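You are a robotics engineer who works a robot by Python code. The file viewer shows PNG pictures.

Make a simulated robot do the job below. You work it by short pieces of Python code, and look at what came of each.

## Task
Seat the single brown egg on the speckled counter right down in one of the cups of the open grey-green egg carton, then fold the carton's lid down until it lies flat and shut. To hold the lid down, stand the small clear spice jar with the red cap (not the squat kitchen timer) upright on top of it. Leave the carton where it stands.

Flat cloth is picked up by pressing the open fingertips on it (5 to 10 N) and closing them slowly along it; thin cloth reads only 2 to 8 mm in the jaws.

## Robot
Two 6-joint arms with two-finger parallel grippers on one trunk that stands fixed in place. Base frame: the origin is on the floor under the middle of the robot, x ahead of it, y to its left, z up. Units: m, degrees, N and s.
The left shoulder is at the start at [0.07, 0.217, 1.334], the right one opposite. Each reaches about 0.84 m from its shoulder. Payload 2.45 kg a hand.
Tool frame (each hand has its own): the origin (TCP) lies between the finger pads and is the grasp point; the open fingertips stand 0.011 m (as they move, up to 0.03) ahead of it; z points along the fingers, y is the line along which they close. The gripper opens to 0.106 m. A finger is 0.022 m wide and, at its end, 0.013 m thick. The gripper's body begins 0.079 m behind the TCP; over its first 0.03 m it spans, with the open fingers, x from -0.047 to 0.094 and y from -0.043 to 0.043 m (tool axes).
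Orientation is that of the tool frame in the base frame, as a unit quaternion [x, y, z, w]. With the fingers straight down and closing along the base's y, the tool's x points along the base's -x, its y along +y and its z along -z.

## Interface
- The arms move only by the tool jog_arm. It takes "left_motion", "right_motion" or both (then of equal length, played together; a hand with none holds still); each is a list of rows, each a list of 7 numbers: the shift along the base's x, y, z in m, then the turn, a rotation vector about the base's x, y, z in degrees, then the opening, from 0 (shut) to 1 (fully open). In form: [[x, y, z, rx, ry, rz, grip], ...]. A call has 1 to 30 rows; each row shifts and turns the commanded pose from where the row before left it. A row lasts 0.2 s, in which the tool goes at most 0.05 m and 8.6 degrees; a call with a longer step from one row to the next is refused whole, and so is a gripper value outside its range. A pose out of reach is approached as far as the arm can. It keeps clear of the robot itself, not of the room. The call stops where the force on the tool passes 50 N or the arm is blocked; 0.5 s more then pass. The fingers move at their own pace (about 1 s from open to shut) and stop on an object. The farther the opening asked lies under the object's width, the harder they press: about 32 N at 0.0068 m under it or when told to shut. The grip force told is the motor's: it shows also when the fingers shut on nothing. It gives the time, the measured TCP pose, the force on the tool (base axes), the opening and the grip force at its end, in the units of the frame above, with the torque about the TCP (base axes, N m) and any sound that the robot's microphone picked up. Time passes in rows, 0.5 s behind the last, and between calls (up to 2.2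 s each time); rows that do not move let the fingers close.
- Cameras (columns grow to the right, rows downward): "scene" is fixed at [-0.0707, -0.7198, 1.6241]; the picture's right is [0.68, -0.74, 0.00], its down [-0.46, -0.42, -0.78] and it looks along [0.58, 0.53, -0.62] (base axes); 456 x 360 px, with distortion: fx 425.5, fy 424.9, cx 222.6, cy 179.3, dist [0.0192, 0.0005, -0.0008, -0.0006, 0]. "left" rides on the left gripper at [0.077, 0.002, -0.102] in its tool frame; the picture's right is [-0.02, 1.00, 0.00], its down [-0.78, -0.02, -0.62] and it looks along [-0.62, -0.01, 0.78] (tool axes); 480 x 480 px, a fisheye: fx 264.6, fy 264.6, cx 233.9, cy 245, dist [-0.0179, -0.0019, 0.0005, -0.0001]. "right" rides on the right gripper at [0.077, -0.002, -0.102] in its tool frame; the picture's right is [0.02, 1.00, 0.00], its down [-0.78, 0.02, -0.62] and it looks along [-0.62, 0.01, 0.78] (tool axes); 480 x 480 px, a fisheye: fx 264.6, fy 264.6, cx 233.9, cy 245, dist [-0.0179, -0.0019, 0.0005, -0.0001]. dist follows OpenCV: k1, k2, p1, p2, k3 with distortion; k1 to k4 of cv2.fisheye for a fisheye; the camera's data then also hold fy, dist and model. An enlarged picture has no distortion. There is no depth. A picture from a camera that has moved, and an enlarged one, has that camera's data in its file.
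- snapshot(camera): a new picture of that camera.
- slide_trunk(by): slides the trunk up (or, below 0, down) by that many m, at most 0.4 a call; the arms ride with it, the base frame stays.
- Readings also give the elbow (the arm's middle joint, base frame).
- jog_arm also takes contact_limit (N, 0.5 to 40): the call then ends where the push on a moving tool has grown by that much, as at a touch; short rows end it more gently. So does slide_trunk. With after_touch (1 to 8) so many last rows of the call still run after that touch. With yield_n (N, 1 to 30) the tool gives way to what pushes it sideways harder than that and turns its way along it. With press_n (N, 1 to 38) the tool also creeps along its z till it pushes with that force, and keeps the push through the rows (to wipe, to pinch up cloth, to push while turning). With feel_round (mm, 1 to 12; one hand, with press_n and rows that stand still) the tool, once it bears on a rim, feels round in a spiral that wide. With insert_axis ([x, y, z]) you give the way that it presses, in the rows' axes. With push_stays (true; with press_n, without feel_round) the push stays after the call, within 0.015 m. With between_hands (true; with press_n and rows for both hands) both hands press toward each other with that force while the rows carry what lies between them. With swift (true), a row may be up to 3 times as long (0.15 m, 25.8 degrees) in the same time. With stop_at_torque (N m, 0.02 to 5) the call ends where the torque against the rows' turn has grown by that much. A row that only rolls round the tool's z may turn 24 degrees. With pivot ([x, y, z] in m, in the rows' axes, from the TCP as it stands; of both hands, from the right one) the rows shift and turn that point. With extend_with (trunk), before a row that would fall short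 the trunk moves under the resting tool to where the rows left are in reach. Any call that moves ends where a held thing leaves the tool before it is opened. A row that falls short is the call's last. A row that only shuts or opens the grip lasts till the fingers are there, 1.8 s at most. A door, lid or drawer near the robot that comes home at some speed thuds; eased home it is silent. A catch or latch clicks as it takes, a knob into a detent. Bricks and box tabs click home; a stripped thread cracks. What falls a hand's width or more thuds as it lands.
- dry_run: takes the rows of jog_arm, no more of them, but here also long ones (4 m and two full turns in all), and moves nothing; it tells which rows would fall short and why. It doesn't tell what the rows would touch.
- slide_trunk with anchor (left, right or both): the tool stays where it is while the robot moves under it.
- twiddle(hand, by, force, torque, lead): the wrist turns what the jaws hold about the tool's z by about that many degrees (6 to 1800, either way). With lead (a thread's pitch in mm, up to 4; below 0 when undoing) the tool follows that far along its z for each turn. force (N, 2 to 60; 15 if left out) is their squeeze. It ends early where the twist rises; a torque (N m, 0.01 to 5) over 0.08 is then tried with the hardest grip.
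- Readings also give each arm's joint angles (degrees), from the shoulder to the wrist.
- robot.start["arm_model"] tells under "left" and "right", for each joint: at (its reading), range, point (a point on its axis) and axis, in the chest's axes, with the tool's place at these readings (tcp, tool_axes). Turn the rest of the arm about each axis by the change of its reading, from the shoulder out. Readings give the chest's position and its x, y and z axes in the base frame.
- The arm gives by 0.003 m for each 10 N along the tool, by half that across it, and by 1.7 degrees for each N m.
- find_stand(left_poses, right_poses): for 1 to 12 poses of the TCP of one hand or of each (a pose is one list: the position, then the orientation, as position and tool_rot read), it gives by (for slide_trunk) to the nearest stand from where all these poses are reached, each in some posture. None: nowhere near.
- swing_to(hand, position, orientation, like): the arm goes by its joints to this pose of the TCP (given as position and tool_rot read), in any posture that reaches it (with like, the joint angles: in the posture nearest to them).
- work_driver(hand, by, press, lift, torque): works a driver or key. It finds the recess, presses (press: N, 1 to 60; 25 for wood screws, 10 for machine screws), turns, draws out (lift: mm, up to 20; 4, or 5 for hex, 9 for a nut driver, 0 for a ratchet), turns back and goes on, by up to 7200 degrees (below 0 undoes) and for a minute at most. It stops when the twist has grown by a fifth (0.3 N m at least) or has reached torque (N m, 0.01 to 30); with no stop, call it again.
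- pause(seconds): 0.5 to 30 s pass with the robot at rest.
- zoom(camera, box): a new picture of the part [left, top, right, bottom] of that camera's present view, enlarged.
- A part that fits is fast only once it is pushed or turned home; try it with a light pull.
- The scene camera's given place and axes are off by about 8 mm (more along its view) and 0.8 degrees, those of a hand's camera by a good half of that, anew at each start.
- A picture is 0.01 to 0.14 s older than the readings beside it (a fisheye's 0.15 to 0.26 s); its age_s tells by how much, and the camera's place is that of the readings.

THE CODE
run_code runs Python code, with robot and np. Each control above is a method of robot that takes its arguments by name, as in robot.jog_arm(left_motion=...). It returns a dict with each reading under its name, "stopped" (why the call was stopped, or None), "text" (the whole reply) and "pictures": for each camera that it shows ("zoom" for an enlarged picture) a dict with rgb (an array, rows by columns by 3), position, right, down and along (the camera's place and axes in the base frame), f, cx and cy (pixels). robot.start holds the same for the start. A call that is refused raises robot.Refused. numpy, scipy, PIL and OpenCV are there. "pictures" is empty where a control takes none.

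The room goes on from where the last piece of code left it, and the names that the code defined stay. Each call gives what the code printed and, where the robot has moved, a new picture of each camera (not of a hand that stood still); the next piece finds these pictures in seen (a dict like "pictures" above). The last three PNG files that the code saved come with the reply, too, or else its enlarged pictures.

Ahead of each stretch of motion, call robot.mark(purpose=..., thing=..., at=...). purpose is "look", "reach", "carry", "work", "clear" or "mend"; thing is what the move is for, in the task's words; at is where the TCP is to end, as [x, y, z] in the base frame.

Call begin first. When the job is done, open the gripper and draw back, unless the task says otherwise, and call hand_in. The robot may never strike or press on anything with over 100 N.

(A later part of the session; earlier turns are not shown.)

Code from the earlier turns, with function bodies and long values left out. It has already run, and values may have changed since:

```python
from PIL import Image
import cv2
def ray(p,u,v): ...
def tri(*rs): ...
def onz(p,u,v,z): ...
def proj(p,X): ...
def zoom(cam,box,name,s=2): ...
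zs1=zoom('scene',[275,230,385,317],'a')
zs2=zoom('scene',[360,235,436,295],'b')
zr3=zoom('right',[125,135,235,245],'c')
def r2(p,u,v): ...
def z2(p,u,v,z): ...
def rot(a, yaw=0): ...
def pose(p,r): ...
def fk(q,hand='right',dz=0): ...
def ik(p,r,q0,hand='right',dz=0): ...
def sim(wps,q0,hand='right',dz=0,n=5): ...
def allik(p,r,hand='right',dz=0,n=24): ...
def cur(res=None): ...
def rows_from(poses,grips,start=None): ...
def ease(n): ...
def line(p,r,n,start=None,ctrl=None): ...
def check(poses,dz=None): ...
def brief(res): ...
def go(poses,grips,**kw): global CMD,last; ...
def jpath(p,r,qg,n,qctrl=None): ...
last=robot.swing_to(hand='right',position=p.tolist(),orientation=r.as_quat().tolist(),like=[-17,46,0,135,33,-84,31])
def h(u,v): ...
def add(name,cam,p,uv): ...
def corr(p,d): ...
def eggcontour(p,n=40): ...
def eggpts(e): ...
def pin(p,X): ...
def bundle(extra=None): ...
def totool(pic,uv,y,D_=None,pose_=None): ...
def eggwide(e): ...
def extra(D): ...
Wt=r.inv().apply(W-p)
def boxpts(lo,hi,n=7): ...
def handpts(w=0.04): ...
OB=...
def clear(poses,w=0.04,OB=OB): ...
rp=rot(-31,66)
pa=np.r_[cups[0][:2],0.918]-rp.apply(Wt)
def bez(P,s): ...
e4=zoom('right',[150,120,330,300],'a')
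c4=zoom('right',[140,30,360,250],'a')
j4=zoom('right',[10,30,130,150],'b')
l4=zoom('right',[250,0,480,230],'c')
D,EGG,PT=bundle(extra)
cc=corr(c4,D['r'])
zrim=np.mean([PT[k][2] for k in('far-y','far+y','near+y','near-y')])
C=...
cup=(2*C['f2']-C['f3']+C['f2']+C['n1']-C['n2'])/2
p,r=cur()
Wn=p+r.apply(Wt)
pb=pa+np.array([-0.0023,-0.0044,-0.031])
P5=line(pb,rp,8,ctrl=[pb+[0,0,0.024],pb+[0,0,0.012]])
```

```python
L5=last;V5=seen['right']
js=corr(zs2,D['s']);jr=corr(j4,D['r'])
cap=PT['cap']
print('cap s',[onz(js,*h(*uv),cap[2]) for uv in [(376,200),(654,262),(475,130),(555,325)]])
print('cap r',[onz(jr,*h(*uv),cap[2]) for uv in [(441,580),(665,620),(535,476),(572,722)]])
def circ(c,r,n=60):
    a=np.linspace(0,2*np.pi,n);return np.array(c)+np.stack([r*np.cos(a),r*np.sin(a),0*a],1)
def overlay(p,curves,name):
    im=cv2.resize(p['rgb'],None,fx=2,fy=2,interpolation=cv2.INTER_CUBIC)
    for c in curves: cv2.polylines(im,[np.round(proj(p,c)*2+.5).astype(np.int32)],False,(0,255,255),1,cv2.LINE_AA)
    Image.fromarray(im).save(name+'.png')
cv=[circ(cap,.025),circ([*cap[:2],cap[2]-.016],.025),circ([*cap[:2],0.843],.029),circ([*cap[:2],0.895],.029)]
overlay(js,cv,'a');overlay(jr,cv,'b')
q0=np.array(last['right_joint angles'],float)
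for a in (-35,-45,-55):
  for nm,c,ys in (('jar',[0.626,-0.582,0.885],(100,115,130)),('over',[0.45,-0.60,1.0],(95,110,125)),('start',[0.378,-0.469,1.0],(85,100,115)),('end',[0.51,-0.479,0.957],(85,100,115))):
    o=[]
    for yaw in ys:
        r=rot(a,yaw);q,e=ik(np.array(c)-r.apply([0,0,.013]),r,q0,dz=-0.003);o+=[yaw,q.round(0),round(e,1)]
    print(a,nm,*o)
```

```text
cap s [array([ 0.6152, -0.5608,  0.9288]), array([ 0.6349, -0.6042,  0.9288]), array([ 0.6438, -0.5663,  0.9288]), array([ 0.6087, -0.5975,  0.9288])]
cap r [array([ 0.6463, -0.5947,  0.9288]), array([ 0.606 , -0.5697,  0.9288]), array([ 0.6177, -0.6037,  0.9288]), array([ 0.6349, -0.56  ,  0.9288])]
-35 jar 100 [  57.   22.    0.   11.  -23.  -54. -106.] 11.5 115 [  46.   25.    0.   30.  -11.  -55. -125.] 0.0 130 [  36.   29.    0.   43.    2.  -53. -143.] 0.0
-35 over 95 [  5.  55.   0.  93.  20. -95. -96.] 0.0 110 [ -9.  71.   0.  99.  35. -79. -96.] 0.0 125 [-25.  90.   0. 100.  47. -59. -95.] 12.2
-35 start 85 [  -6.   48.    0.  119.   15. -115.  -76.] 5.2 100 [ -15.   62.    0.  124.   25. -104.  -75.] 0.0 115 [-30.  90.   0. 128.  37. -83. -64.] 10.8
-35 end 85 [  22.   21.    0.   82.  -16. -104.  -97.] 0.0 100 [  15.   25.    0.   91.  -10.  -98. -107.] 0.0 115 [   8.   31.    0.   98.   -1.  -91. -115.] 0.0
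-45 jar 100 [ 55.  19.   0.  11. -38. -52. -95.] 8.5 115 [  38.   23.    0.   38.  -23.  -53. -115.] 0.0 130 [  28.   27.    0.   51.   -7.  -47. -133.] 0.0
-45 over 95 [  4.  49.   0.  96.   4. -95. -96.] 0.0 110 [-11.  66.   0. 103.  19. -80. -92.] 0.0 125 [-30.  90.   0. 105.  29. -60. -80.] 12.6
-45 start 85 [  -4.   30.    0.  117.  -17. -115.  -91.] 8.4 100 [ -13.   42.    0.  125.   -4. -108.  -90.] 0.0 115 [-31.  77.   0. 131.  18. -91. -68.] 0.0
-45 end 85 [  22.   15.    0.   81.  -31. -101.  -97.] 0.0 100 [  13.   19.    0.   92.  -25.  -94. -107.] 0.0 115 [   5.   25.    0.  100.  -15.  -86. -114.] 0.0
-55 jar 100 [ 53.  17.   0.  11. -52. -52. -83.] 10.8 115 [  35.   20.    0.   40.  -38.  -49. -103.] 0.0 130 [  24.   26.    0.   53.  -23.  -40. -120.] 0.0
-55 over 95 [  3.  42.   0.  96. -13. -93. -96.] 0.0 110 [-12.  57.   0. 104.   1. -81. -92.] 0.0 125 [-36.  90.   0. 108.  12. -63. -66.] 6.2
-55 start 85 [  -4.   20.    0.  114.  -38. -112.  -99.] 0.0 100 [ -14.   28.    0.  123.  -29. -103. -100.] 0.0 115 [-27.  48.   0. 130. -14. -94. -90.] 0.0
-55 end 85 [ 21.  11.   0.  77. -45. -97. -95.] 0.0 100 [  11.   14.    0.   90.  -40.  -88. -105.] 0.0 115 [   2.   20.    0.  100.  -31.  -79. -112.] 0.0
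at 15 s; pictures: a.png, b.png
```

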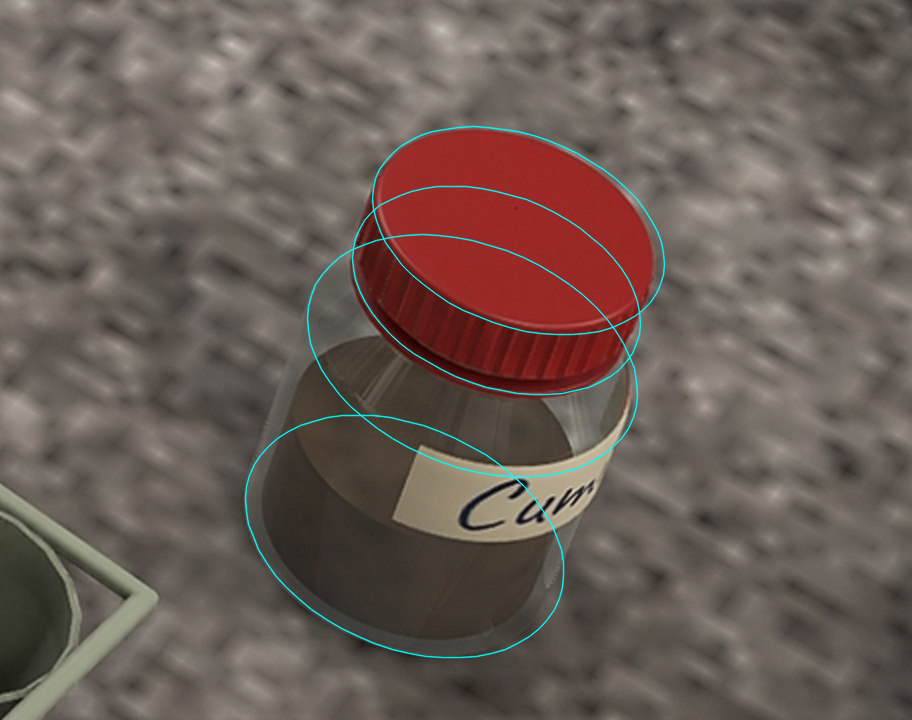

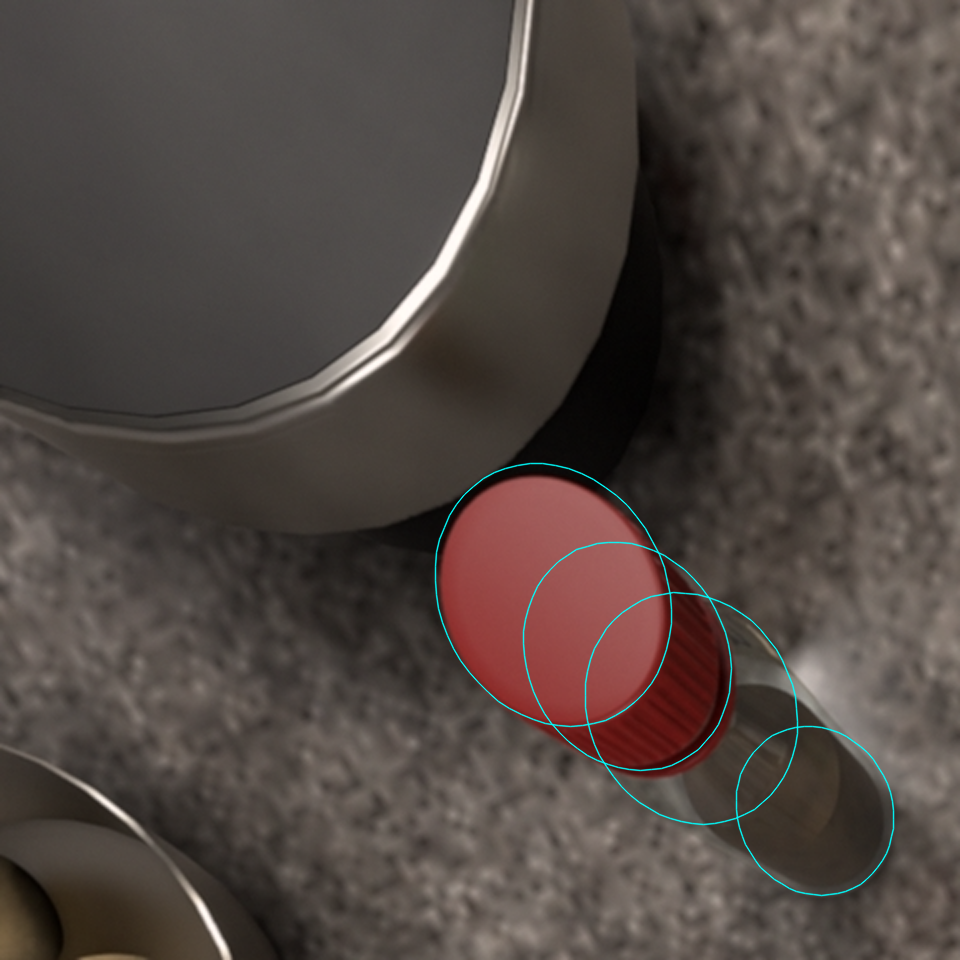

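```python
robot.mark(purpose='clear',thing='brown egg',at=pb.tolist())
go([(pb,rp)]*4,[.37,.40,.43,.46])
e6=zoom('right',[150,120,330,300],'a')
es6=zoom('scene',[295,225,371,285],'b')
```

```text
t: 16.0
right_position: [0.5431, -0.4181, 0.905]
right_tool_rot: [-0.526, 0.806, -0.146, -0.227]
right_wrist_force: [-0.5, 0.2, -0.9]
right_mean force: [-0.08, -0.18, 0.3]
right_wrist_torque: [-0.03, 0.0, 0.0]
right_gripper_width: 0.0487
right_gripper_force: 0.1
right_joint angles: [36.0, 11.3, 0.0, 54.9, -20.9, -100.2, -75.8]
right_elbow: [0.2627, -0.2721, 1.1132]
right joints allow a turn about the tool's z of: [240.0, -90.0]
trunk travel left (down, up): [-0.806, 0.134]
chest position: [0.0053, 0.0009, 1.3312]
chest axes: [[1.0, 0.0, -0.0028], [0.0, 1.0, -0.0003], [0.0028, 0.0003, 1.0]]
at 16 s; pictures: scene, right, a.png, b.png
```

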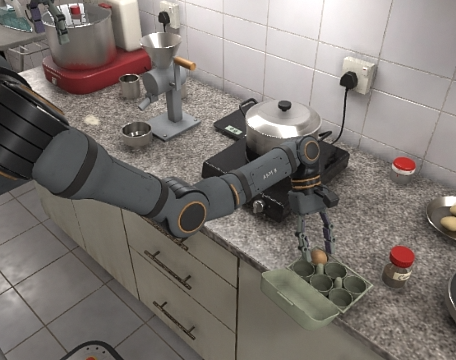

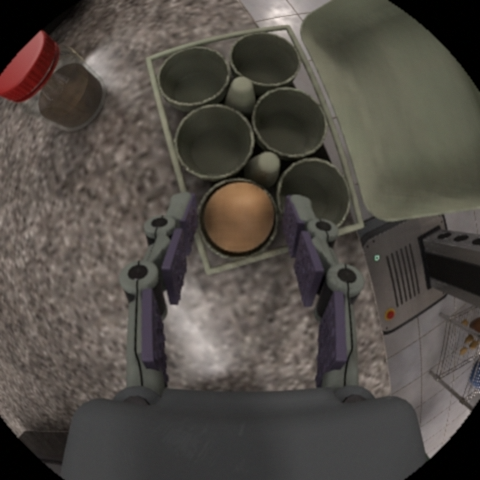

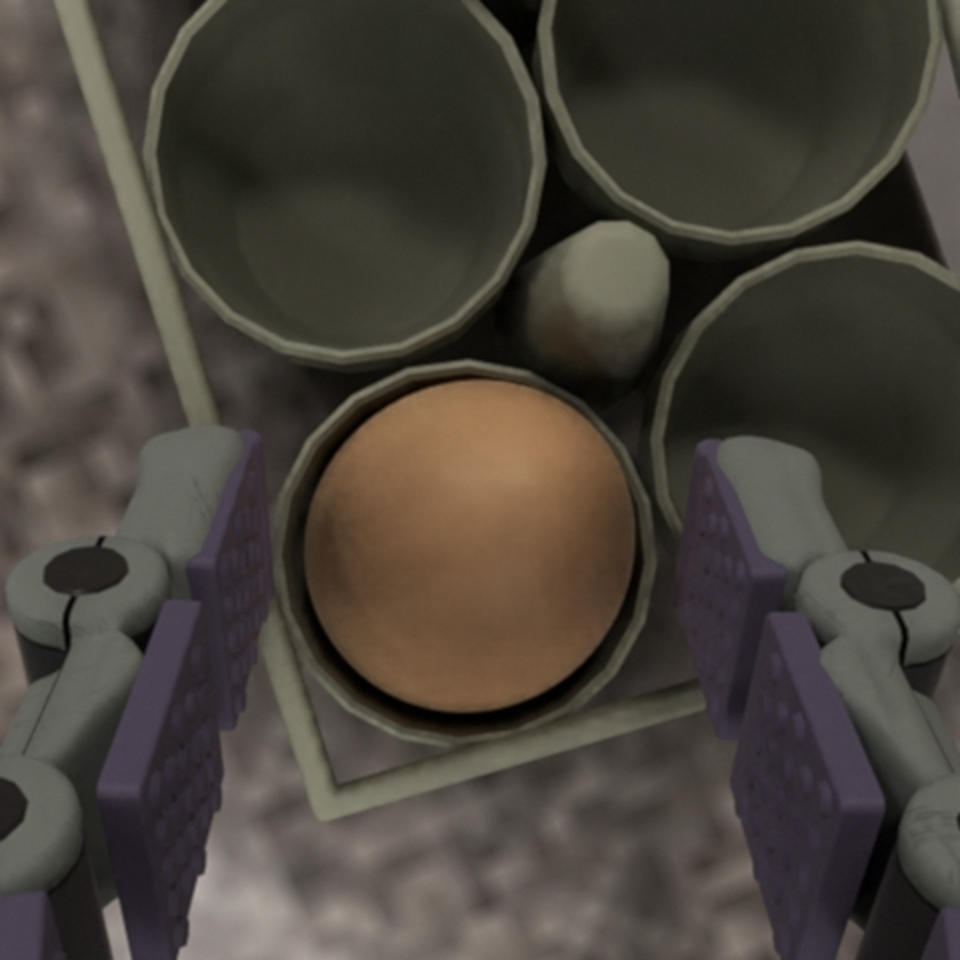

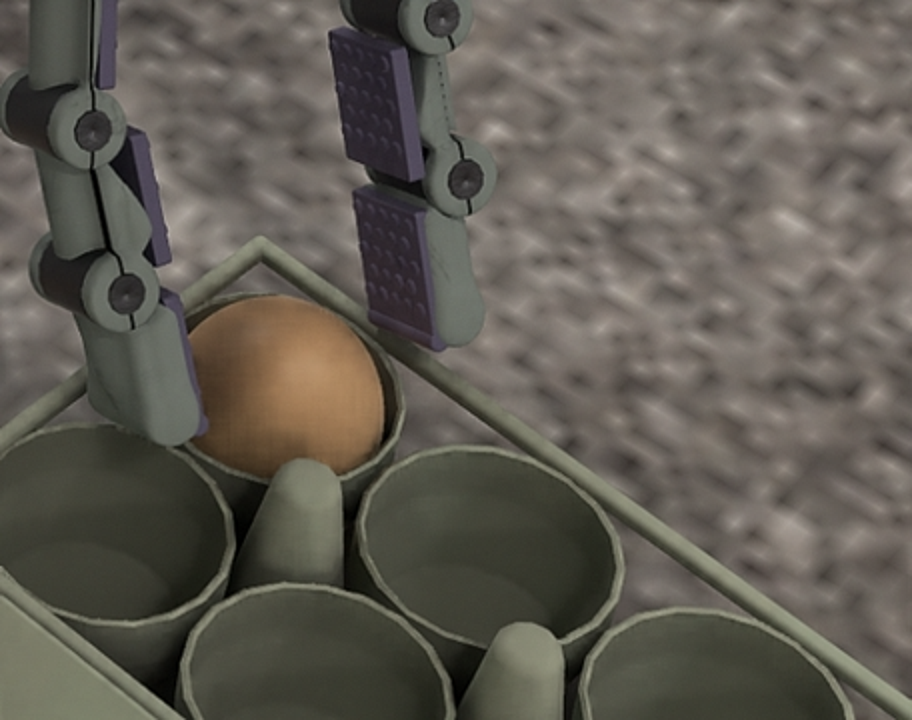

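```python
L6=last
s6=zoom('scene',[255,240,380,339],'a')
l6=zoom('right',[250,0,480,230],'b')
Image.fromarray(robot.snapshot(camera='scene')['pictures']['scene']['rgb']).resize((912,720),Image.BICUBIC).save('c.png')
print(last['text'])
```

```text
t: 16.0
left_position: [0.4014, 0.3368, 1.2388]
left_tool_rot: [0.001, 1.0, 0.0, -0.001]
left_wrist_force: [0.2, 0.8, -0.2]
left_mean force: [0.11, -0.09, 0.21]
left_wrist_torque: [0.02, -0.02, -0.01]
left_gripper_width: 0.106
left_gripper_force: 0.0
left_joint angles: [0.1, 136.1, 0.0, 117.9, 132.6, -70.3, 20.1]
left_elbow: [0.0984, 0.4227, 1.5482]
right_position: [0.5431, -0.4181, 0.905]
right_tool_rot: [-0.526, 0.806, -0.146, -0.227]
right_wrist_force: [-0.5, 0.2, -0.9]
right_mean force: [-0.08, -0.18, 0.3]
right_wrist_torque: [-0.03, 0.0, 0.0]
right_gripper_width: 0.0487
right_gripper_force: 0.1
right_joint angles: [36.0, 11.3, 0.0, 54.9, -20.9, -100.2, -75.8]
right_elbow: [0.2627, -0.2721, 1.1132]
right joints allow a turn about the tool's z of: [240.0, -90.0]
trunk travel left (down, up): [-0.806, 0.134]
chest position: [0.0053, 0.0009, 1.3312]
chest axes: [[1.0, 0.0, -0.0028], [0.0, 1.0, -0.0003], [0.0028, 0.0003, 1.0]]
at 16 s; pictures: a.png, b.png, c.png
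```

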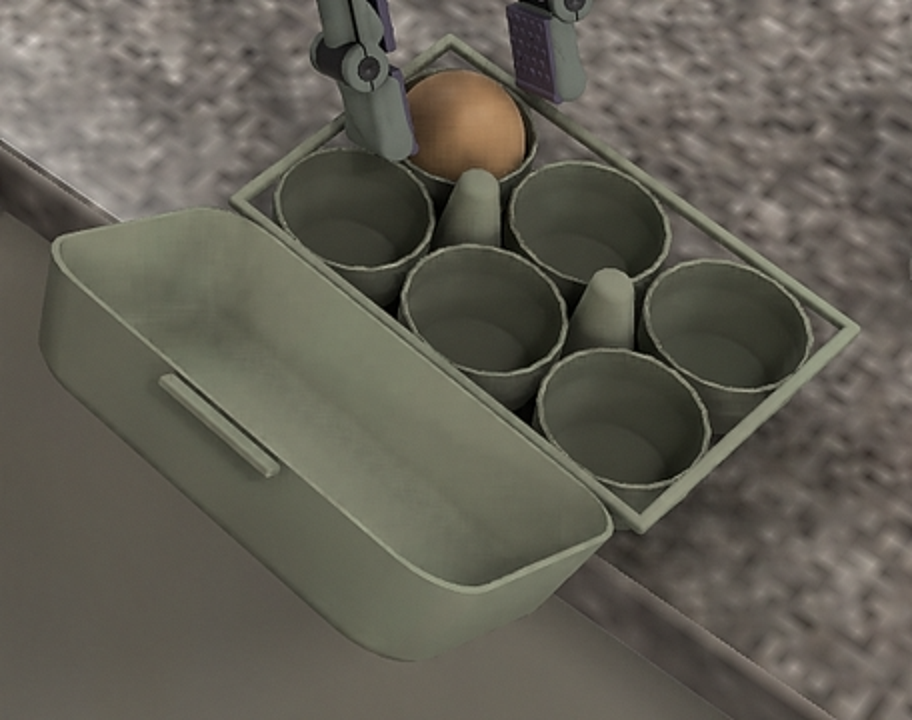

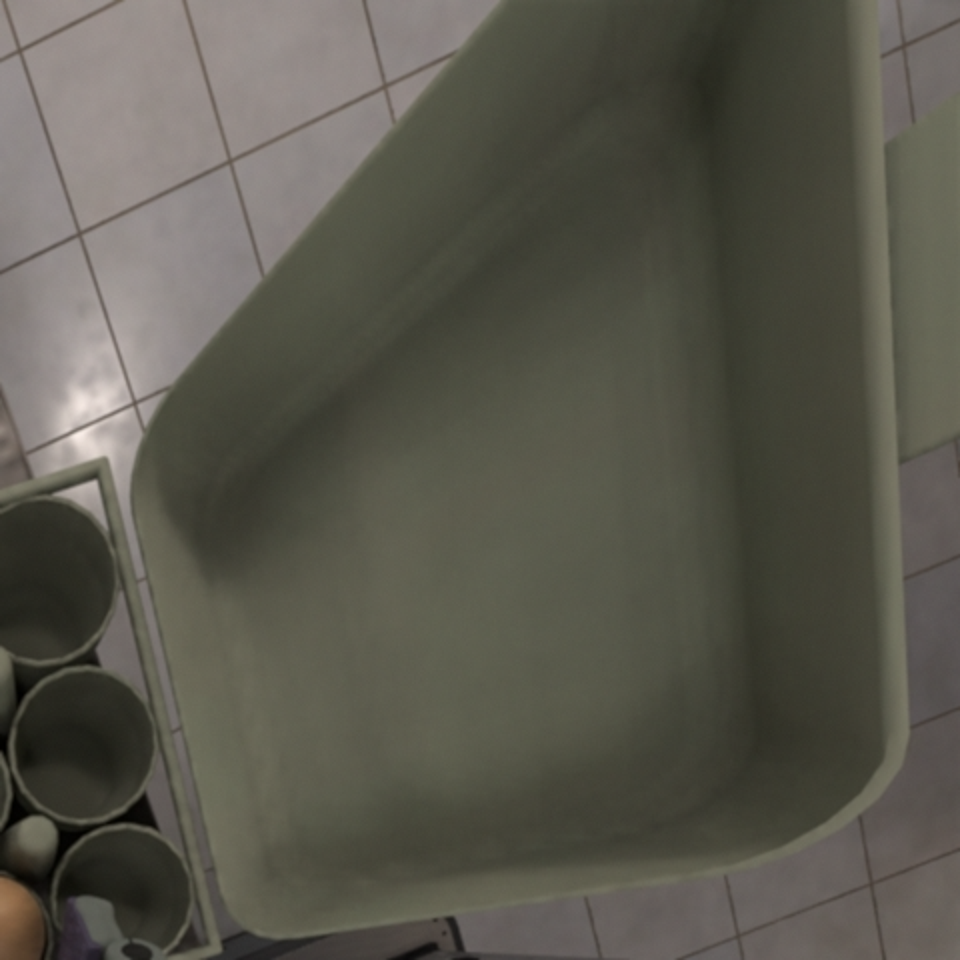

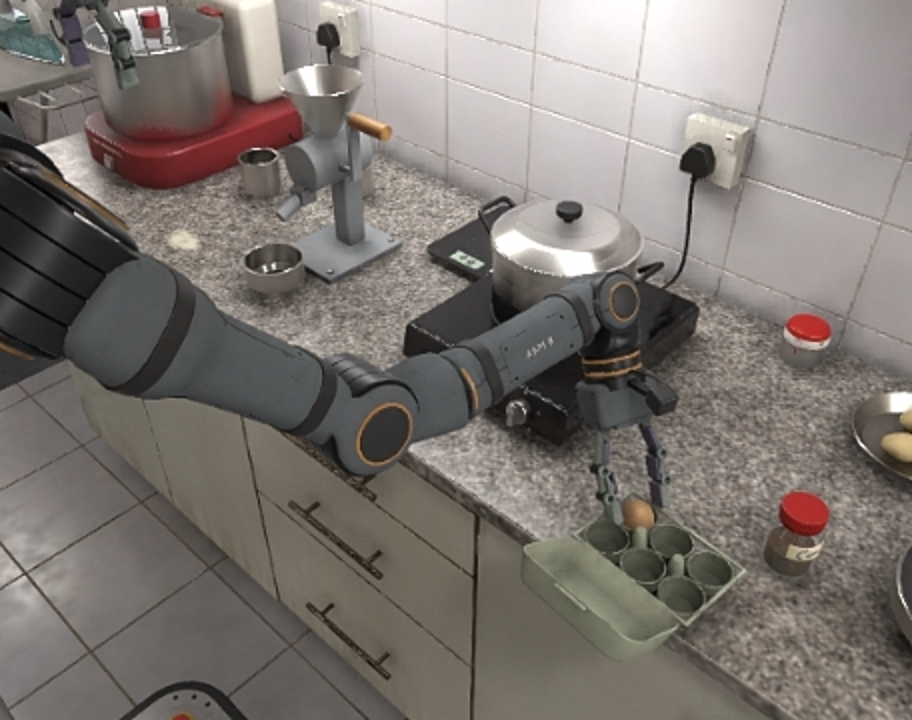

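```python
yawc=np.radians(-4.9);U=np.array([np.cos(yawc),np.sin(yawc),0]);Vv=np.array([-np.sin(yawc),np.cos(yawc),0]);Z=np.array([0,0,1.])
H=np.array([0.458,-0.474,0.875])-0.002*U
def lidpt(r,t,v,th):
    th=np.radians(th);return H+U*(r*np.cos(th)-t*np.sin(th))+Z*(r*np.sin(th)+t*np.cos(th))+Vv*v
def inplane(p,uv,v):
    o,d=ray(p,*uv);X=o+d*((v-(o-H)@Vv)/(d@Vv))-H
    return np.round([X@U,X@Z,np.hypot(X@U,X@Z),np.degrees(np.arctan2(X@Z,X@U))],4)
print('before',inplane(corr(zs1,D['s']),h(296,167),.02),inplane(corr(zs1,D['s']),h(430,262),-.02))
print('now',inplane(corr(s6,D['s']),h(164,383),.02),inplane(corr(s6,D['s']),h(268,473),-.02))
last=robot.pause(seconds=0.5)
s7=zoom('scene',[255,240,380,339],'a')
```

```text
before [-0.005   0.1092  0.1094 92.6054] [-0.0044  0.108   0.1081 92.3256]
now [ -0.0988   0.0555   0.1134 150.6808] [ -0.103    0.0603   0.1194 149.6455]
at 17 s; pictures: scene, a.png
```

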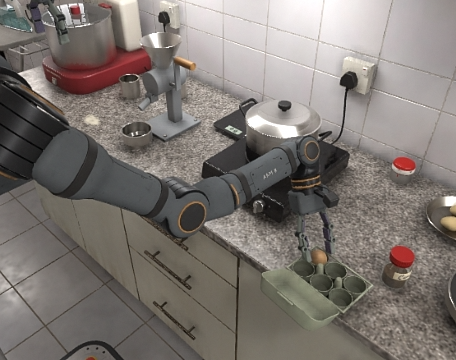

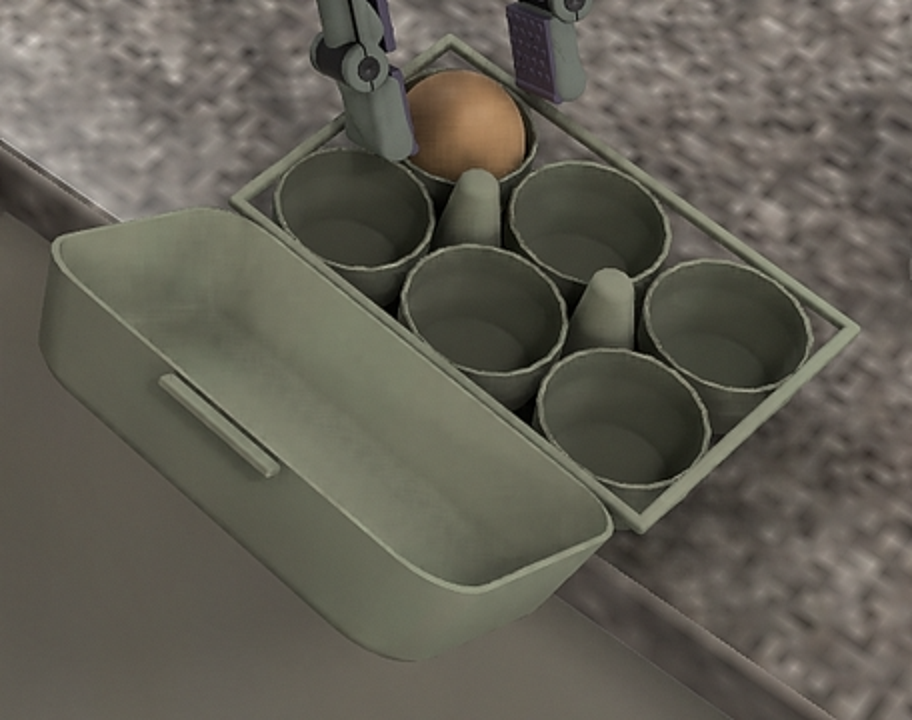

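```python
wo=0.0487
def cyl(yc,zc,rad,hw=.0125):
    a=np.linspace(0,2*np.pi,14,endpoint=False);return np.array([[x,yc+rad*np.cos(b),zc+rad*np.sin(b)] for x in np.linspace(-hw,hw,4) for b in a])
def fingerpts(w):
    F=np.vstack([boxpts([-.011,w/2,-.002],[.011,w/2+.013,.028]),cyl(w/2+.0125,-.006,.008),boxpts([-.011,w/2+.003,-.04],[.011,w/2+.02,-.006],5),cyl(w/2+.019,-.04,.009),boxpts([-.012,w/2+.008,-.079],[.012,w/2+.026,-.04],5)])
    return np.vstack([F,F*[1,-1,1],handpts(w)[:343*4]])
def lidsdf(X,th):
    Y=X-H;u,v,w=Y@U,Y@Vv,Y@Z;c,s=np.cos(np.radians(th)),np.sin(np.radians(th))
    r=u*c+w*s;t=-u*s+w*c;k=.008
    q=np.stack([np.abs(r-.053)-(.052-.2*t-k),np.abs(v)-(.078-.2*t-k),t-(.037-k)],1)
    d=np.linalg.norm(np.maximum(q,0),axis=1)+np.minimum(q.max(1),0)-k
    return np.maximum(d,-t),np.stack([r,v,t],1)
TIP=np.array([0,-(wo/2+.0065),.022])
def tippose(X,a,yaw): r=rot(a,yaw);return (X-r.apply(TIP),r)
def uvw(u,v,w): return H+U*u+Vv*v+Z*w
tip0=pb+rp.apply(TIP);print((tip0-H)@U,(tip0-H)@Vv,(tip0-H)@Z)
A0=lidpt(.072,.037+.024,.045,147);print((A0-H)@U,(A0-H)@Z)
from scipy.interpolate import CubicSpline,PchipInterpolator
kn=[0,.17,.45,.75,1]
sp=PchipInterpolator(kn,[np.r_[tip0,-31,66],np.r_[tip0+[0,.003,.04],-33,68],np.r_[uvw(.01,.11,.06),-53,88],np.r_[uvw(-.088,.115,.002),-72,106],np.r_[A0,-75,110]])
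P6=[tippose(sp(s)[:3],*sp(s)[3:]) for s in np.linspace(0,1,17)[1:]]
def foldpose(th):
    a=np.interp(th,[0,60,120,147],[-50,-56,-73,-75]);v=np.interp(th,[0,90,147],[.03,.045,.045]);rr=np.interp(th,[0,147],[.076,.072])
    r=rot(a,110);n=-U*np.sin(np.radians(th))+Z*np.cos(np.radians(th))
    off=-(r.apply(boxpts([-.0105,-wo/2-.0125,.01],[.0105,-wo/2,.0275],2)-TIP)@n).min()
    return tippose(lidpt(rr,.037+off,v,th),a,110)
ths=list(np.linspace(147,7,15))
P7=[foldpose(t) for t in ths]
FP=fingerpts(wo);th=147.
for i,(p,r) in enumerate(P6+P7):
    X=r.apply(FP)+p
    while th>0 and lidsdf(X,th)[0].min()<0: th-=.5
    d,c=lidsdf(X,th);j=d.argmin()
    cl=np.linalg.norm(np.maximum(np.maximum(np.array(OB['counter'][0])-X,X-np.array(OB['counter'][1])),0),axis=1).min()
    print(i,p.round(3),th,round(d[j],4),c[j].round(3),FP[j].round(3),round(cl,3))
check(P6+P7)
for PP,st in ((P6,None),(P7,P6[-1])):
    rw=np.array(rows_from(PP,[.46]*len(PP),st));print(np.linalg.norm(rw[:,:3],axis=1).max(),np.linalg.norm(rw[:,3:6],axis=1).max())
print(robot.dry_run(right_motion=rows_from((P6+P7)[1:],[.46]*30))['text'])
```

```text
0.1068938863721697 0.0405899669847072 0.010633880369924964
-0.09360726202798716 -0.0119448941235889
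0 [ 0.542 -0.419  0.924] 147.0 0.04 [-0.027  0.069 -0.04 ] [-0.011  0.037  0.028] 0.055
1 [ 0.542 -0.418  0.939] 147.0 0.0523 [-0.018  0.069 -0.052] [-0.011  0.037  0.028] 0.07
2 [ 0.541 -0.416  0.945] 147.0 0.0571 [-0.013  0.07  -0.057] [-0.011  0.037  0.028] 0.077
3 [ 0.528 -0.403  0.948] 147.0 0.0517 [ 0.001  0.078 -0.052] [-0.011  0.037  0.028] 0.08
4 [ 0.504 -0.382  0.949] 147.0 0.0394 [ 0.023  0.091 -0.039] [-0.011  0.037  0.028] 0.082
5 [ 0.476 -0.361  0.949] 147.0 0.0245 [ 0.049  0.103 -0.024] [-0.011  0.037  0.028] 0.083
6 [ 0.45  -0.347  0.948] 147.0 0.0201 [ 0.074  0.102 -0.019] [0.    0.035 0.028] 0.084
7 [ 0.426 -0.344  0.943] 147.0 0.0133 [ 0.097  0.094 -0.011] [0.011 0.037 0.028] 0.08
8 [ 0.4   -0.341  0.929] 147.0 0.0163 [0.099 0.093 0.004] [0.011 0.024 0.028] 0.068
9 [ 0.374 -0.34   0.911] 147.0 0.0249 [0.11  0.091 0.03 ] [0.011 0.024 0.028] 0.061
10 [ 0.354 -0.34   0.894] 147.0 0.0316 [0.078 0.104 0.027] [ 0.011 -0.024  0.028] 0.063
11 [ 0.343 -0.34   0.884] 147.0 0.0358 [0.082 0.104 0.041] [ 0.011 -0.024  0.028] 0.068
12 [ 0.338 -0.347  0.878] 147.0 0.0334 [0.082 0.098 0.047] [ 0.011 -0.024  0.028] 0.071
13 [ 0.334 -0.363  0.873] 147.0 0.0231 [0.072 0.088 0.045] [ 0.011 -0.037  0.028] 0.073
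14 [ 0.331 -0.386  0.87 ] 147.0 0.0116 [0.071 0.065 0.048] [ 0.011 -0.037  0.028] 0.075
15 [ 0.33  -0.412  0.869] 147.0 0.0085 [0.08  0.066 0.045] [ 0.012 -0.042  0.   ] 0.075
16 [ 0.337 -0.412  0.879] 144.0 0.0006 [0.078 0.066 0.037] [ 0.012 -0.042  0.   ] 0.071
17 [ 0.337 -0.412  0.894] 135.5 0.0001 [0.082 0.066 0.037] [ 0.012 -0.042  0.   ] 0.077
18 [ 0.341 -0.413  0.91 ] 126.0 0.0005 [0.073 0.04  0.038] [ 0.011 -0.037  0.028] 0.082
19 [ 0.347 -0.413  0.924] 116.0 0.0005 [0.075 0.039 0.038] [ 0.011 -0.037  0.028] 0.088
20 [ 0.357 -0.414  0.939] 106.0 0.0006 [0.077 0.039 0.038] [ 0.011 -0.037  0.028] 0.093
21 [ 0.368 -0.416  0.951] 96.0 0.0006 [0.079 0.039 0.038] [ 0.011 -0.037  0.028] 0.098
22 [ 0.382 -0.418  0.961] 86.0 0.0007 [0.081 0.038 0.038] [ 0.011 -0.037  0.028] 0.102
23 [ 0.397 -0.421  0.968] 76.0 0.0005 [0.062 0.046 0.037] [-0.011 -0.037  0.028] 0.106
24 [ 0.411 -0.425  0.973] 66.0 0.0004 [0.064 0.045 0.037] [-0.011 -0.037  0.028] 0.11
25 [ 0.425 -0.428  0.976] 56.0 0.0004 [0.066 0.043 0.037] [-0.011 -0.037  0.028] 0.112
26 [ 0.44  -0.431  0.975] 46.0 0.0004 [0.069 0.042 0.037] [-0.011 -0.037  0.028] 0.111
27 [ 0.454 -0.434  0.972] 36.0 0.0004 [0.071 0.04  0.037] [-0.011 -0.037  0.028] 0.108
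28 [ 0.468 -0.437  0.967] 26.0 0.0004 [0.074 0.039 0.037] [-0.011 -0.037  0.028] 0.102
29 [ 0.481 -0.44   0.958] 16.0 0.0005 [0.076 0.037 0.038] [-0.011 -0.037  0.028] 0.093
30 [ 0.493 -0.443  0.947] 6.0 0.0006 [0.079 0.036 0.038] [-0.011 -0.037  0.028] 0.082
[ 0.542 -0.419  0.924] [  36.   12.    0.   57.  -21. -103.  -77.] 0.0
[ 0.542 -0.418  0.939] [  36.   11.    0.   60.  -22. -105.  -79.] 0.0
[ 0.541 -0.416  0.945] [  35.   11.    0.   62.  -24. -106.  -81.] 0.0
[ 0.528 -0.403  0.948] [  31.    8.    0.   69.  -30. -107.  -84.] 0.0
[ 0.504 -0.382  0.949] [  24.    4.    0.   79.  -39. -108.  -89.] 0.0
[ 0.476 -0.361  0.949] [  15.   -2.    0.   88.  -51. -105.  -94.] 0.0
[ 0.45  -0.347  0.948] [  7.  -8.   0.  95. -61. -99. -98.] 0.0
[ 0.426 -0.344  0.943] [ -0. -11.   0. 100. -68. -92. -99.] 0.0
[ 0.4   -0.341  0.929] [ -9. -14.   0. 102. -75. -84. -97.] 0.0
[ 0.374 -0.34   0.911] [-16. -16.   0. 103. -82. -76. -92.] 0.0
[ 0.354 -0.34   0.894] [-21. -16.   0. 101. -88. -71. -86.] 0.0
[ 0.343 -0.34   0.884] [-24. -16.   0. 100. -91. -68. -81.] 0.0
[ 0.338 -0.347  0.878] [-25. -14.   0.  99. -92. -67. -79.] 0.0
[ 0.334 -0.363  0.873] [-26. -11.   0.  99. -90. -66. -78.] 0.0
[ 0.331 -0.386  0.87 ] [-27.  -6.   0.  99. -86. -66. -77.] 0.0
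[ 0.33  -0.412  0.869] [-27.  -0.   0.  99. -81. -67. -76.] 0.0
[ 0.337 -0.412  0.879] [-27.  -0.   0. 101. -80. -67. -79.] 0.0
[ 0.337 -0.412  0.894] [-28.  -0.   0. 105. -78. -68. -82.] 0.0
[ 0.341 -0.413  0.91 ] [-28.   0.   0. 108. -76. -68. -86.] 0.0
[ 0.347 -0.413  0.924] [-28.   1.   0. 111. -72. -69. -90.] 0.0
[ 0.357 -0.414  0.939] [-26.   2.   0. 115. -67. -72. -96.] 0.0
[ 0.368 -0.416  0.951] [ -24.    4.    0.  117.  -61.  -75. -100.] 0.0
[ 0.382 -0.418  0.961] [ -21.    6.    0.  118.  -55.  -78. -104.] 0.0
[ 0.397 -0.421  0.968] [ -18.    9.    0.  118.  -49.  -82. -107.] 0.0
[ 0.411 -0.425  0.973] [ -14.   12.    0.  118.  -44.  -85. -109.] 0.0
[ 0.425 -0.428  0.976] [ -11.   14.    0.  116.  -39.  -88. -110.] 0.0
[ 0.44  -0.431  0.975] [  -8.   14.    0.  114.  -37.  -88. -111.] 0.0
[ 0.454 -0.434  0.972] [  -5.   15.    0.  111.  -36.  -88. -111.] 0.0
[ 0.468 -0.437  0.967] [  -2.   15.    0.  107.  -35.  -87. -111.] 0.0
[ 0.481 -0.44   0.958] [   1.   15.    0.  103.  -34.  -86. -111.] 0.0
[ 0.493 -0.443  0.947] [   3.   15.    0.   99.  -33.  -84. -110.] 0.0
0.03521047685751095 7.80063757315123
0.016978419291365985 2.8333333333333357
right hand would fall short: row 7, 8, 9, 10, 11 (row 7: the arm would meet the robot's body; short by 0.009 m and 2.0 degrees; another posture of the arm reaches the last pose; with extend_with the robot looks for a place from which the rows are in reach)
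at 17 s; pictures: scene
```

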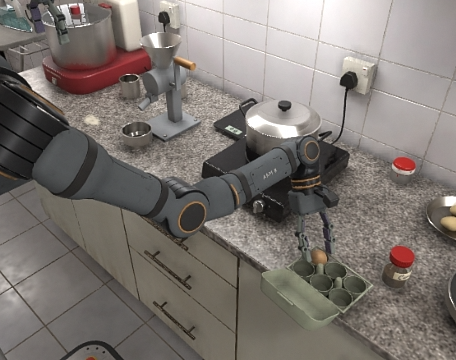

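```python
kn=[0,.15,.42,.66,.85,1]
sp=CubicSpline(kn,[np.r_[tip0,-31,66],np.r_[tip0+[-.004,.003,.04],-34,70],np.r_[uvw(0,.05,.095),-47,86],np.r_[uvw(-.115,.05,.078),-62,98],np.r_[uvw(-.134,.047,.012),-71,106],np.r_[A0,-75,110]],bc_type=((1,[0,0,.26,-10,10]),(2,[0]*5)))
P6=[tippose(sp(s)[:3],*sp(s)[3:]) for s in np.linspace(0,1,17)[1:]]
th=147.
for i,(p,r) in enumerate(P6):
    X=r.apply(FP)+p
    d,c=lidsdf(X,th);j=d.argmin()
    tab=min(np.linalg.norm(X-lidpt(.111,.005,v,147),axis=1).min() for v in (0,.02))
    print(i,p.round(3),round(d[j],4),c[j].round(3),round(tab,3))
check(P6)
rw=np.array(rows_from(P6,[.46]*16));print(np.linalg.norm(rw[:,:3],axis=1).max(),np.linalg.norm(rw[:,3:6],axis=1).max())
print(robot.dry_run(right_motion=rows_from((P6+P7)[1:],[.46]*30))['text'])
```

```text
0 [ 0.543 -0.419  0.921] 0.0381 [-0.028  0.068 -0.038] 0.141
1 [ 0.54  -0.418  0.938] 0.0504 [-0.017  0.067 -0.05 ] 0.136
2 [ 0.53  -0.416  0.952] 0.0572 [ 0.     0.065 -0.057] 0.126
3 [ 0.511 -0.414  0.965] 0.0574 [ 0.024  0.063 -0.057] 0.109
4 [ 0.485 -0.411  0.975] 0.0519 [ 0.051  0.059 -0.052] 0.088
5 [ 0.455 -0.408  0.982] 0.0419 [ 0.08   0.055 -0.042] 0.065
6 [ 0.421 -0.405  0.986] 0.0282 [ 0.111  0.051 -0.028] 0.045
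7 [ 0.387 -0.402  0.987] 0.0204 [ 0.129  0.048 -0.019] 0.041
8 [ 0.354 -0.401  0.983] 0.0252 [ 0.114  0.051 -0.025] 0.043
9 [ 0.325 -0.399  0.972] 0.014 [ 0.121  0.052 -0.01 ] 0.036
10 [ 0.304 -0.399  0.954] 0.027 [0.129 0.051 0.016] 0.034
11 [ 0.291 -0.401  0.93 ] 0.0314 [0.126 0.049 0.041] 0.037
12 [ 0.288 -0.403  0.906] 0.0309 [0.125 0.041 0.043] 0.045
13 [ 0.295 -0.405  0.888] 0.0253 [0.109 0.041 0.053] 0.053
14 [ 0.311 -0.408  0.876] 0.0163 [0.1   0.069 0.048] 0.057
15 [ 0.33  -0.412  0.869] 0.0085 [0.08  0.066 0.045] 0.061
[ 0.543 -0.419  0.921] [  36.   11.    0.   57.  -22. -102.  -78.] 0.0
[ 0.54  -0.418  0.938] [  35.   11.    0.   62.  -24. -104.  -81.] 0.0
[ 0.53  -0.416  0.952] [  31.   11.    0.   69.  -27. -107.  -85.] 0.0
[ 0.511 -0.414  0.965] [  26.   10.    0.   78.  -30. -109.  -89.] 0.0
[ 0.485 -0.411  0.975] [  19.    9.    0.   89.  -34. -111.  -95.] 0.0
[ 0.455 -0.408  0.982] [  12.    9.    0.   99.  -39. -110.  -99.] 0.0
[ 0.421 -0.405  0.986] [   4.    7.    0.  108.  -44. -108. -103.] 0.0
[ 0.387 -0.402  0.987] [  -5.    5.    0.  116.  -49. -104. -106.] 0.0
[ 0.354 -0.401  0.983] [ -14.    2.    0.  121.  -55.  -98. -106.] 0.0
[ 0.325 -0.399  0.972] [ -23.   -1.    0.  124.  -60.  -90. -103.] 0.0
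[ 0.304 -0.399  0.954] [-30.  -3.   0. 123. -65. -82. -98.] 0.0
[ 0.291 -0.401  0.93 ] [-34.  -4.   0. 120. -70. -76. -92.] 0.0
[ 0.288 -0.403  0.906] [-35.  -3.   0. 114. -74. -72. -85.] 0.0
[ 0.295 -0.405  0.888] [-33.  -2.   0. 108. -78. -69. -80.] 0.0
[ 0.311 -0.408  0.876] [-31.  -1.   0. 103. -80. -68. -78.] 0.0
[ 0.33  -0.412  0.869] [-27.  -0.   0.  99. -81. -67. -76.] 0.0
0.03458303462248631 5.321772861312832
every row is in reach
at 17 s; pictures: scene
```

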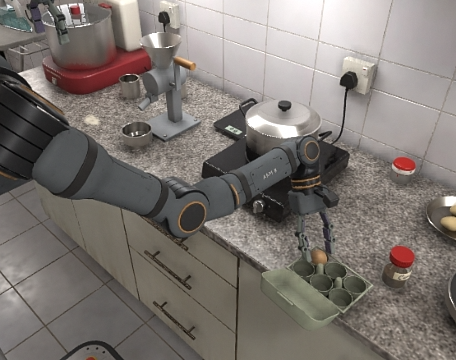

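```python
sp=CubicSpline(kn,[np.r_[tip0,-31,66],np.r_[tip0+[-.004,.003,.042],-34,70],np.r_[uvw(0,.05,.097),-47,86],np.r_[uvw(-.117,.05,.083),-62,98],np.r_[uvw(-.134,.047,.012),-71,106],np.r_[A0,-75,110]],bc_type=((1,[0,0,.26,-10,10]),(2,[0]*5)))
P6=[tippose(sp(s)[:3],*sp(s)[3:]) for s in np.linspace(0,1,18)[1:]]
robot.mark(purpose='reach',thing="carton's lid",at=P6[-1][0].tolist())
go(P6,.46)
s8=zoom('scene',[235,230,385,349],'a')
```

```text
t: 20.6
right_position: [0.3312, -0.4096, 0.8684]
right_tool_rot: [0.649, -0.455, 0.499, 0.35]
right_wrist_force: [0.1, -0.4, 0.9]
right_wrist_torque: [0.0, 0.0, -0.02]
right_gripper_width: 0.0487
right_gripper_force: 0.1
right_joint angles: [-26.9, -0.8, 0.0, 98.8, -81.9, -66.8, -76.3]
right_elbow: [-0.0386, -0.2109, 1.0491]
right joints allow a turn about the tool's z of: [240.0, -90.0]
trunk travel left (down, up): [-0.806, 0.134]
chest position: [0.0029, 0.0002, 1.3316]
chest axes: [[1.0, -0.0001, -0.0017], [0.0001, 1.0, -0.0006], [0.0017, 0.0006, 1.0]]
at 21 s; pictures: scene, right, a.png
```

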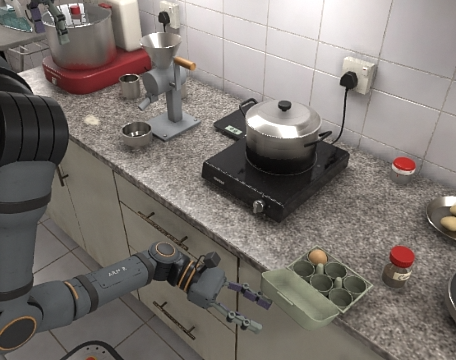

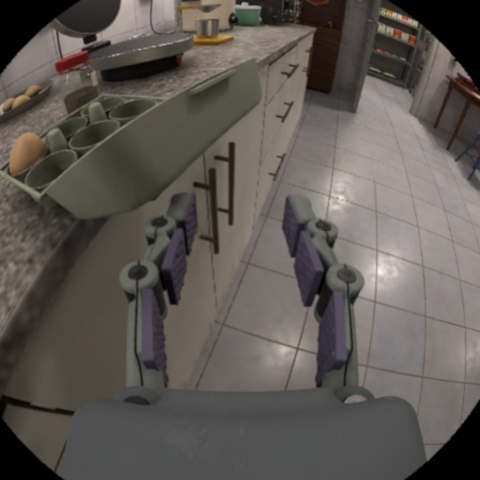

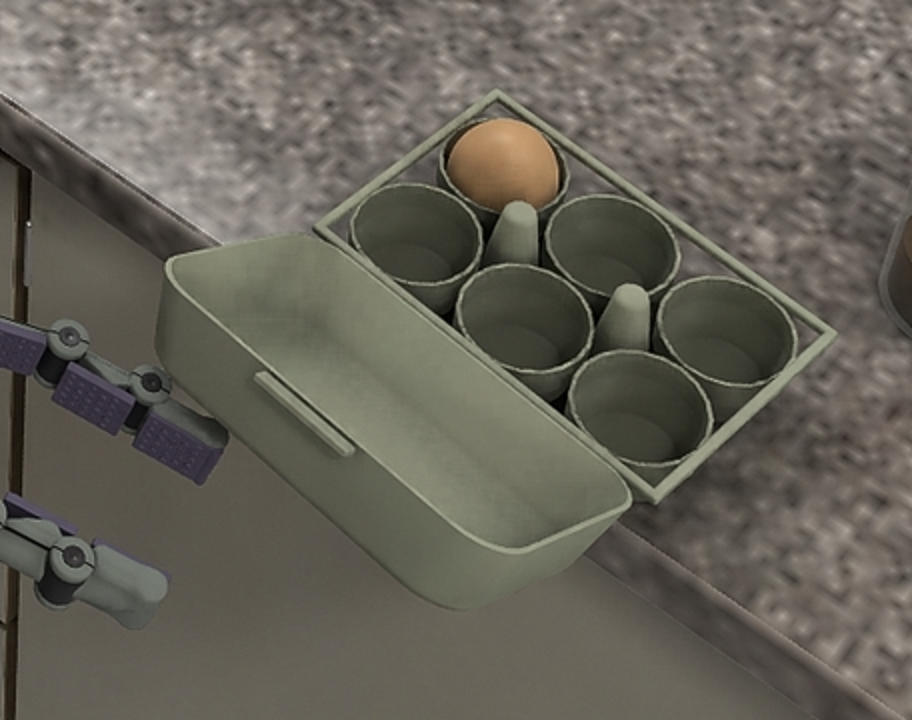

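```python
P7=[foldpose(t) for t in np.linspace(147,39,13)]
robot.mark(purpose='work',thing="carton's lid",at=P7[-1][0].tolist())
go(P7,.46)
s9=zoom('scene',[255,220,395,331],'a')
```

```text
t: 23.7
right_position: [0.4505, -0.4311, 0.9735]
right_tool_rot: [0.731, -0.511, 0.37, 0.261]
right_wrist_force: [-0.3, 0.5, 0.3]
right_wrist_torque: [-0.02, -0.03, 0.02]
right_gripper_width: 0.0487
right_gripper_force: 0.0
right_joint angles: [-5.5, 14.2, 0.0, 112.2, -36.8, -88.3, -111.4]
right_elbow: [0.073, -0.2938, 1.0416]
right joints allow a turn about the tool's z of: [280.0, -60.0]
trunk travel left (down, up): [-0.806, 0.134]
chest position: [0.0024, 0.0004, 1.3313]
chest axes: [[1.0, 0.0, -0.0022], [0.0, 1.0, -0.0003], [0.0022, 0.0003, 1.0]]
at 24 s; pictures: scene, right, a.png
```

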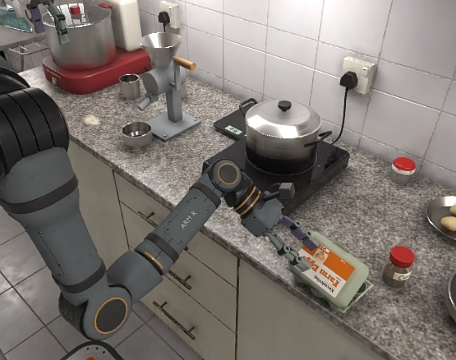

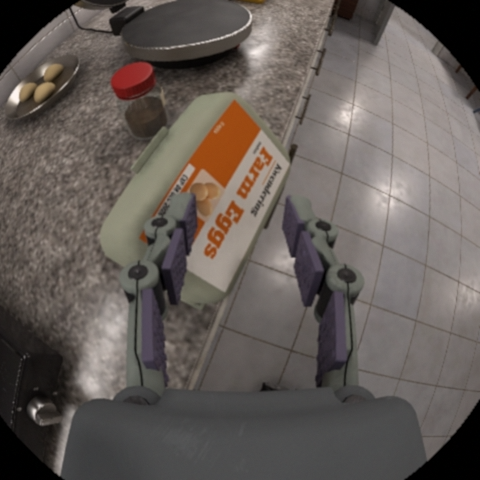

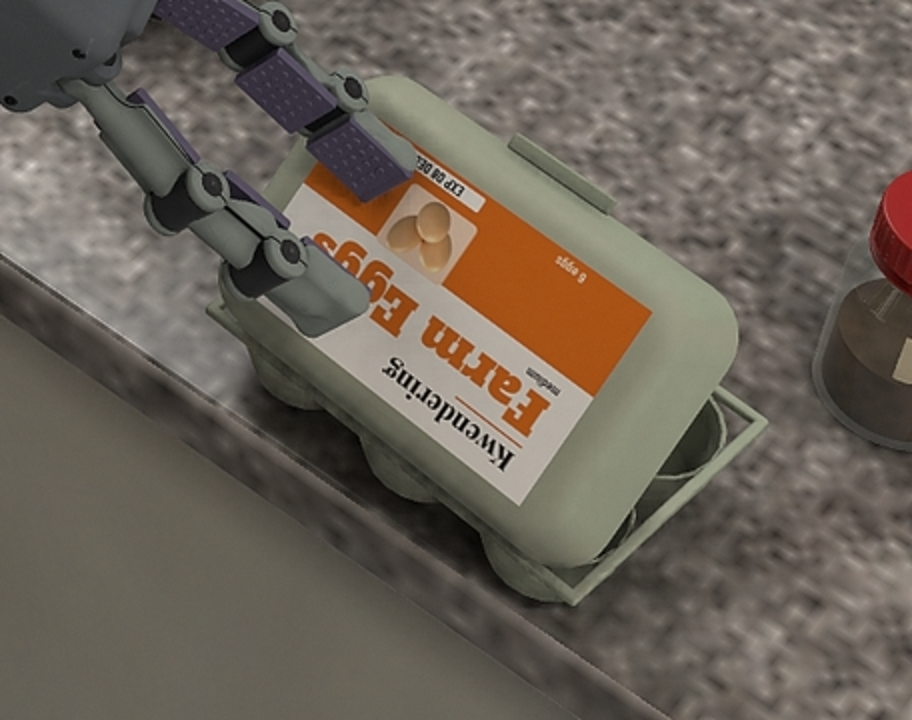

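```python
sc9=corr(s9,D['s'])
print('corners',onz(sc9,*h(762,421),.8725),onz(sc9,*h(574,599),.872),onz(sc9,*h(211,311),.873))
print('was',onz(corr(s8,D['s']),*h(831,333),.8725),onz(corr(s8,D['s']),*h(655,496),.872),onz(corr(s8,D['s']),*h(320,228),.873))
print('tab',inplane(sc9,h(517,139),.02),inplane(sc9,h(614,204),-.02))
P8=[foldpose(t) for t in (32,25,18,12,7,3,0,-2)]
robot.mark(purpose='work',thing="carton's lid",at=P8[-1][0].tolist())
go(P8,.46,contact_limit=3)
s10=zoom('scene',[265,225,395,328],'a')
```

```text
corners [ 0.5538 -0.5612  0.8725] [ 0.4499 -0.5508  0.872 ] [ 0.4664 -0.3971  0.873 ]
was [ 0.5532 -0.5611  0.8725] [ 0.4504 -0.5499  0.872 ] [ 0.4676 -0.3972  0.873 ]
tab [ 0.0841  0.0719  0.1106 40.5337] [ 0.0815  0.0741  0.1101 42.2884]
t: 26.9
right_position: [0.5024, -0.4438, 0.937]
right_tool_rot: [0.742, -0.52, 0.348, 0.241]
right_wrist_force: [0.3, 0.7, 2.2]
right_wrist_torque: [-0.03, 0.03, -0.02]
right_gripper_width: 0.0487
right_gripper_force: 0.0
right_joint angles: [4.0, 14.4, 0.0, 96.7, -32.5, -83.0, -109.8]
right_elbow: [0.1233, -0.2885, 1.046]
right joints allow a turn about the tool's z of: [280.0, -60.0]
trunk travel left (down, up): [-0.806, 0.134]
chest position: [0.0021, 0.0005, 1.3314]
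chest axes: [[1.0, 0.0, -0.0019], [0.0, 1.0, -0.0004], [0.0019, 0.0004, 1.0]]
heard: click
at 27 s; pictures: scene, right, a.png
```

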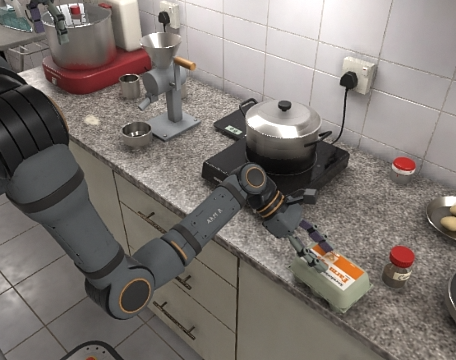

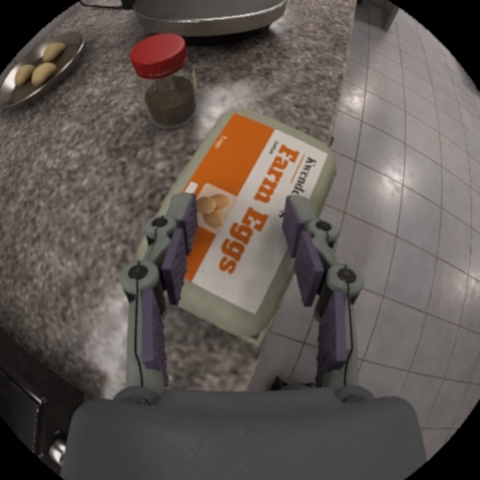

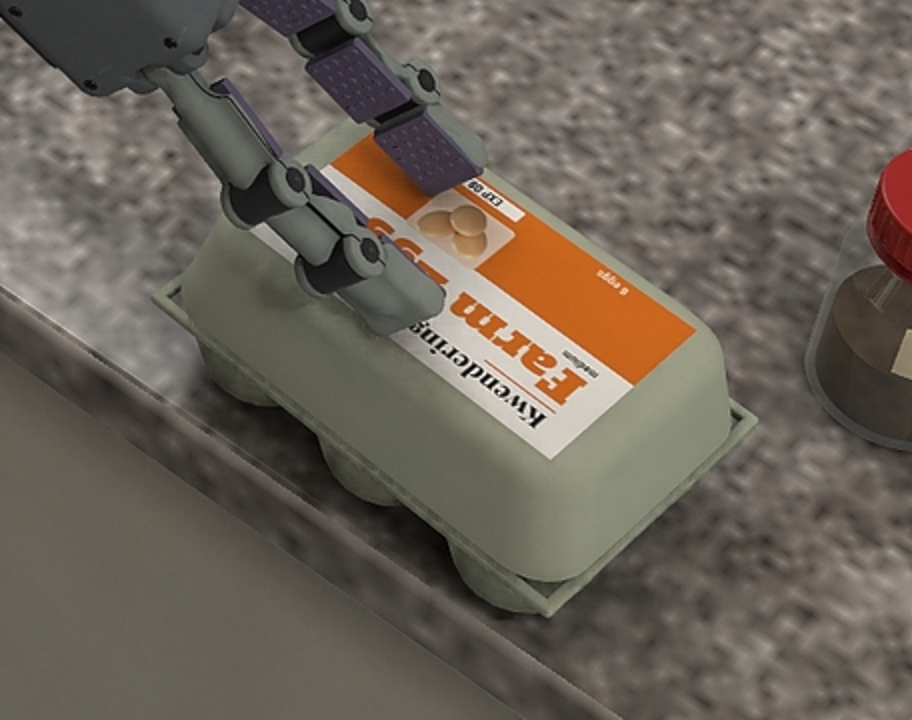

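```python
L8=last
j8=zoom('right',[110,25,220,135],'a');k8=zoom('right',[130,100,360,330],'b')
jr=corr(j8,D['r'])
cv=[circ(cap,.024),circ([*cap[:2],0.843],.029),circ([*cap[:2],0.895],.029)]
overlay(jr,cv,'a')
sc10=corr(s10,D['s']);v8=corr(seen['right'],D['r'])
print(tri(ray(sc10,*h(696,330)),ray(v8,233,113)),tri(ray(sc10,*h(551,460)),ray(v8,327,153)))
p,r=cur();print((p+r.apply(FP))[:,2].min())
```

```text
(array([ 0.5442, -0.5401,  0.9058]), [0.0002, 0.0002]) (array([ 0.4698, -0.5326,  0.907 ]), [0.0006, 0.0006])
0.9104366453398444
at 27 s; pictures: b.png, a.png
```

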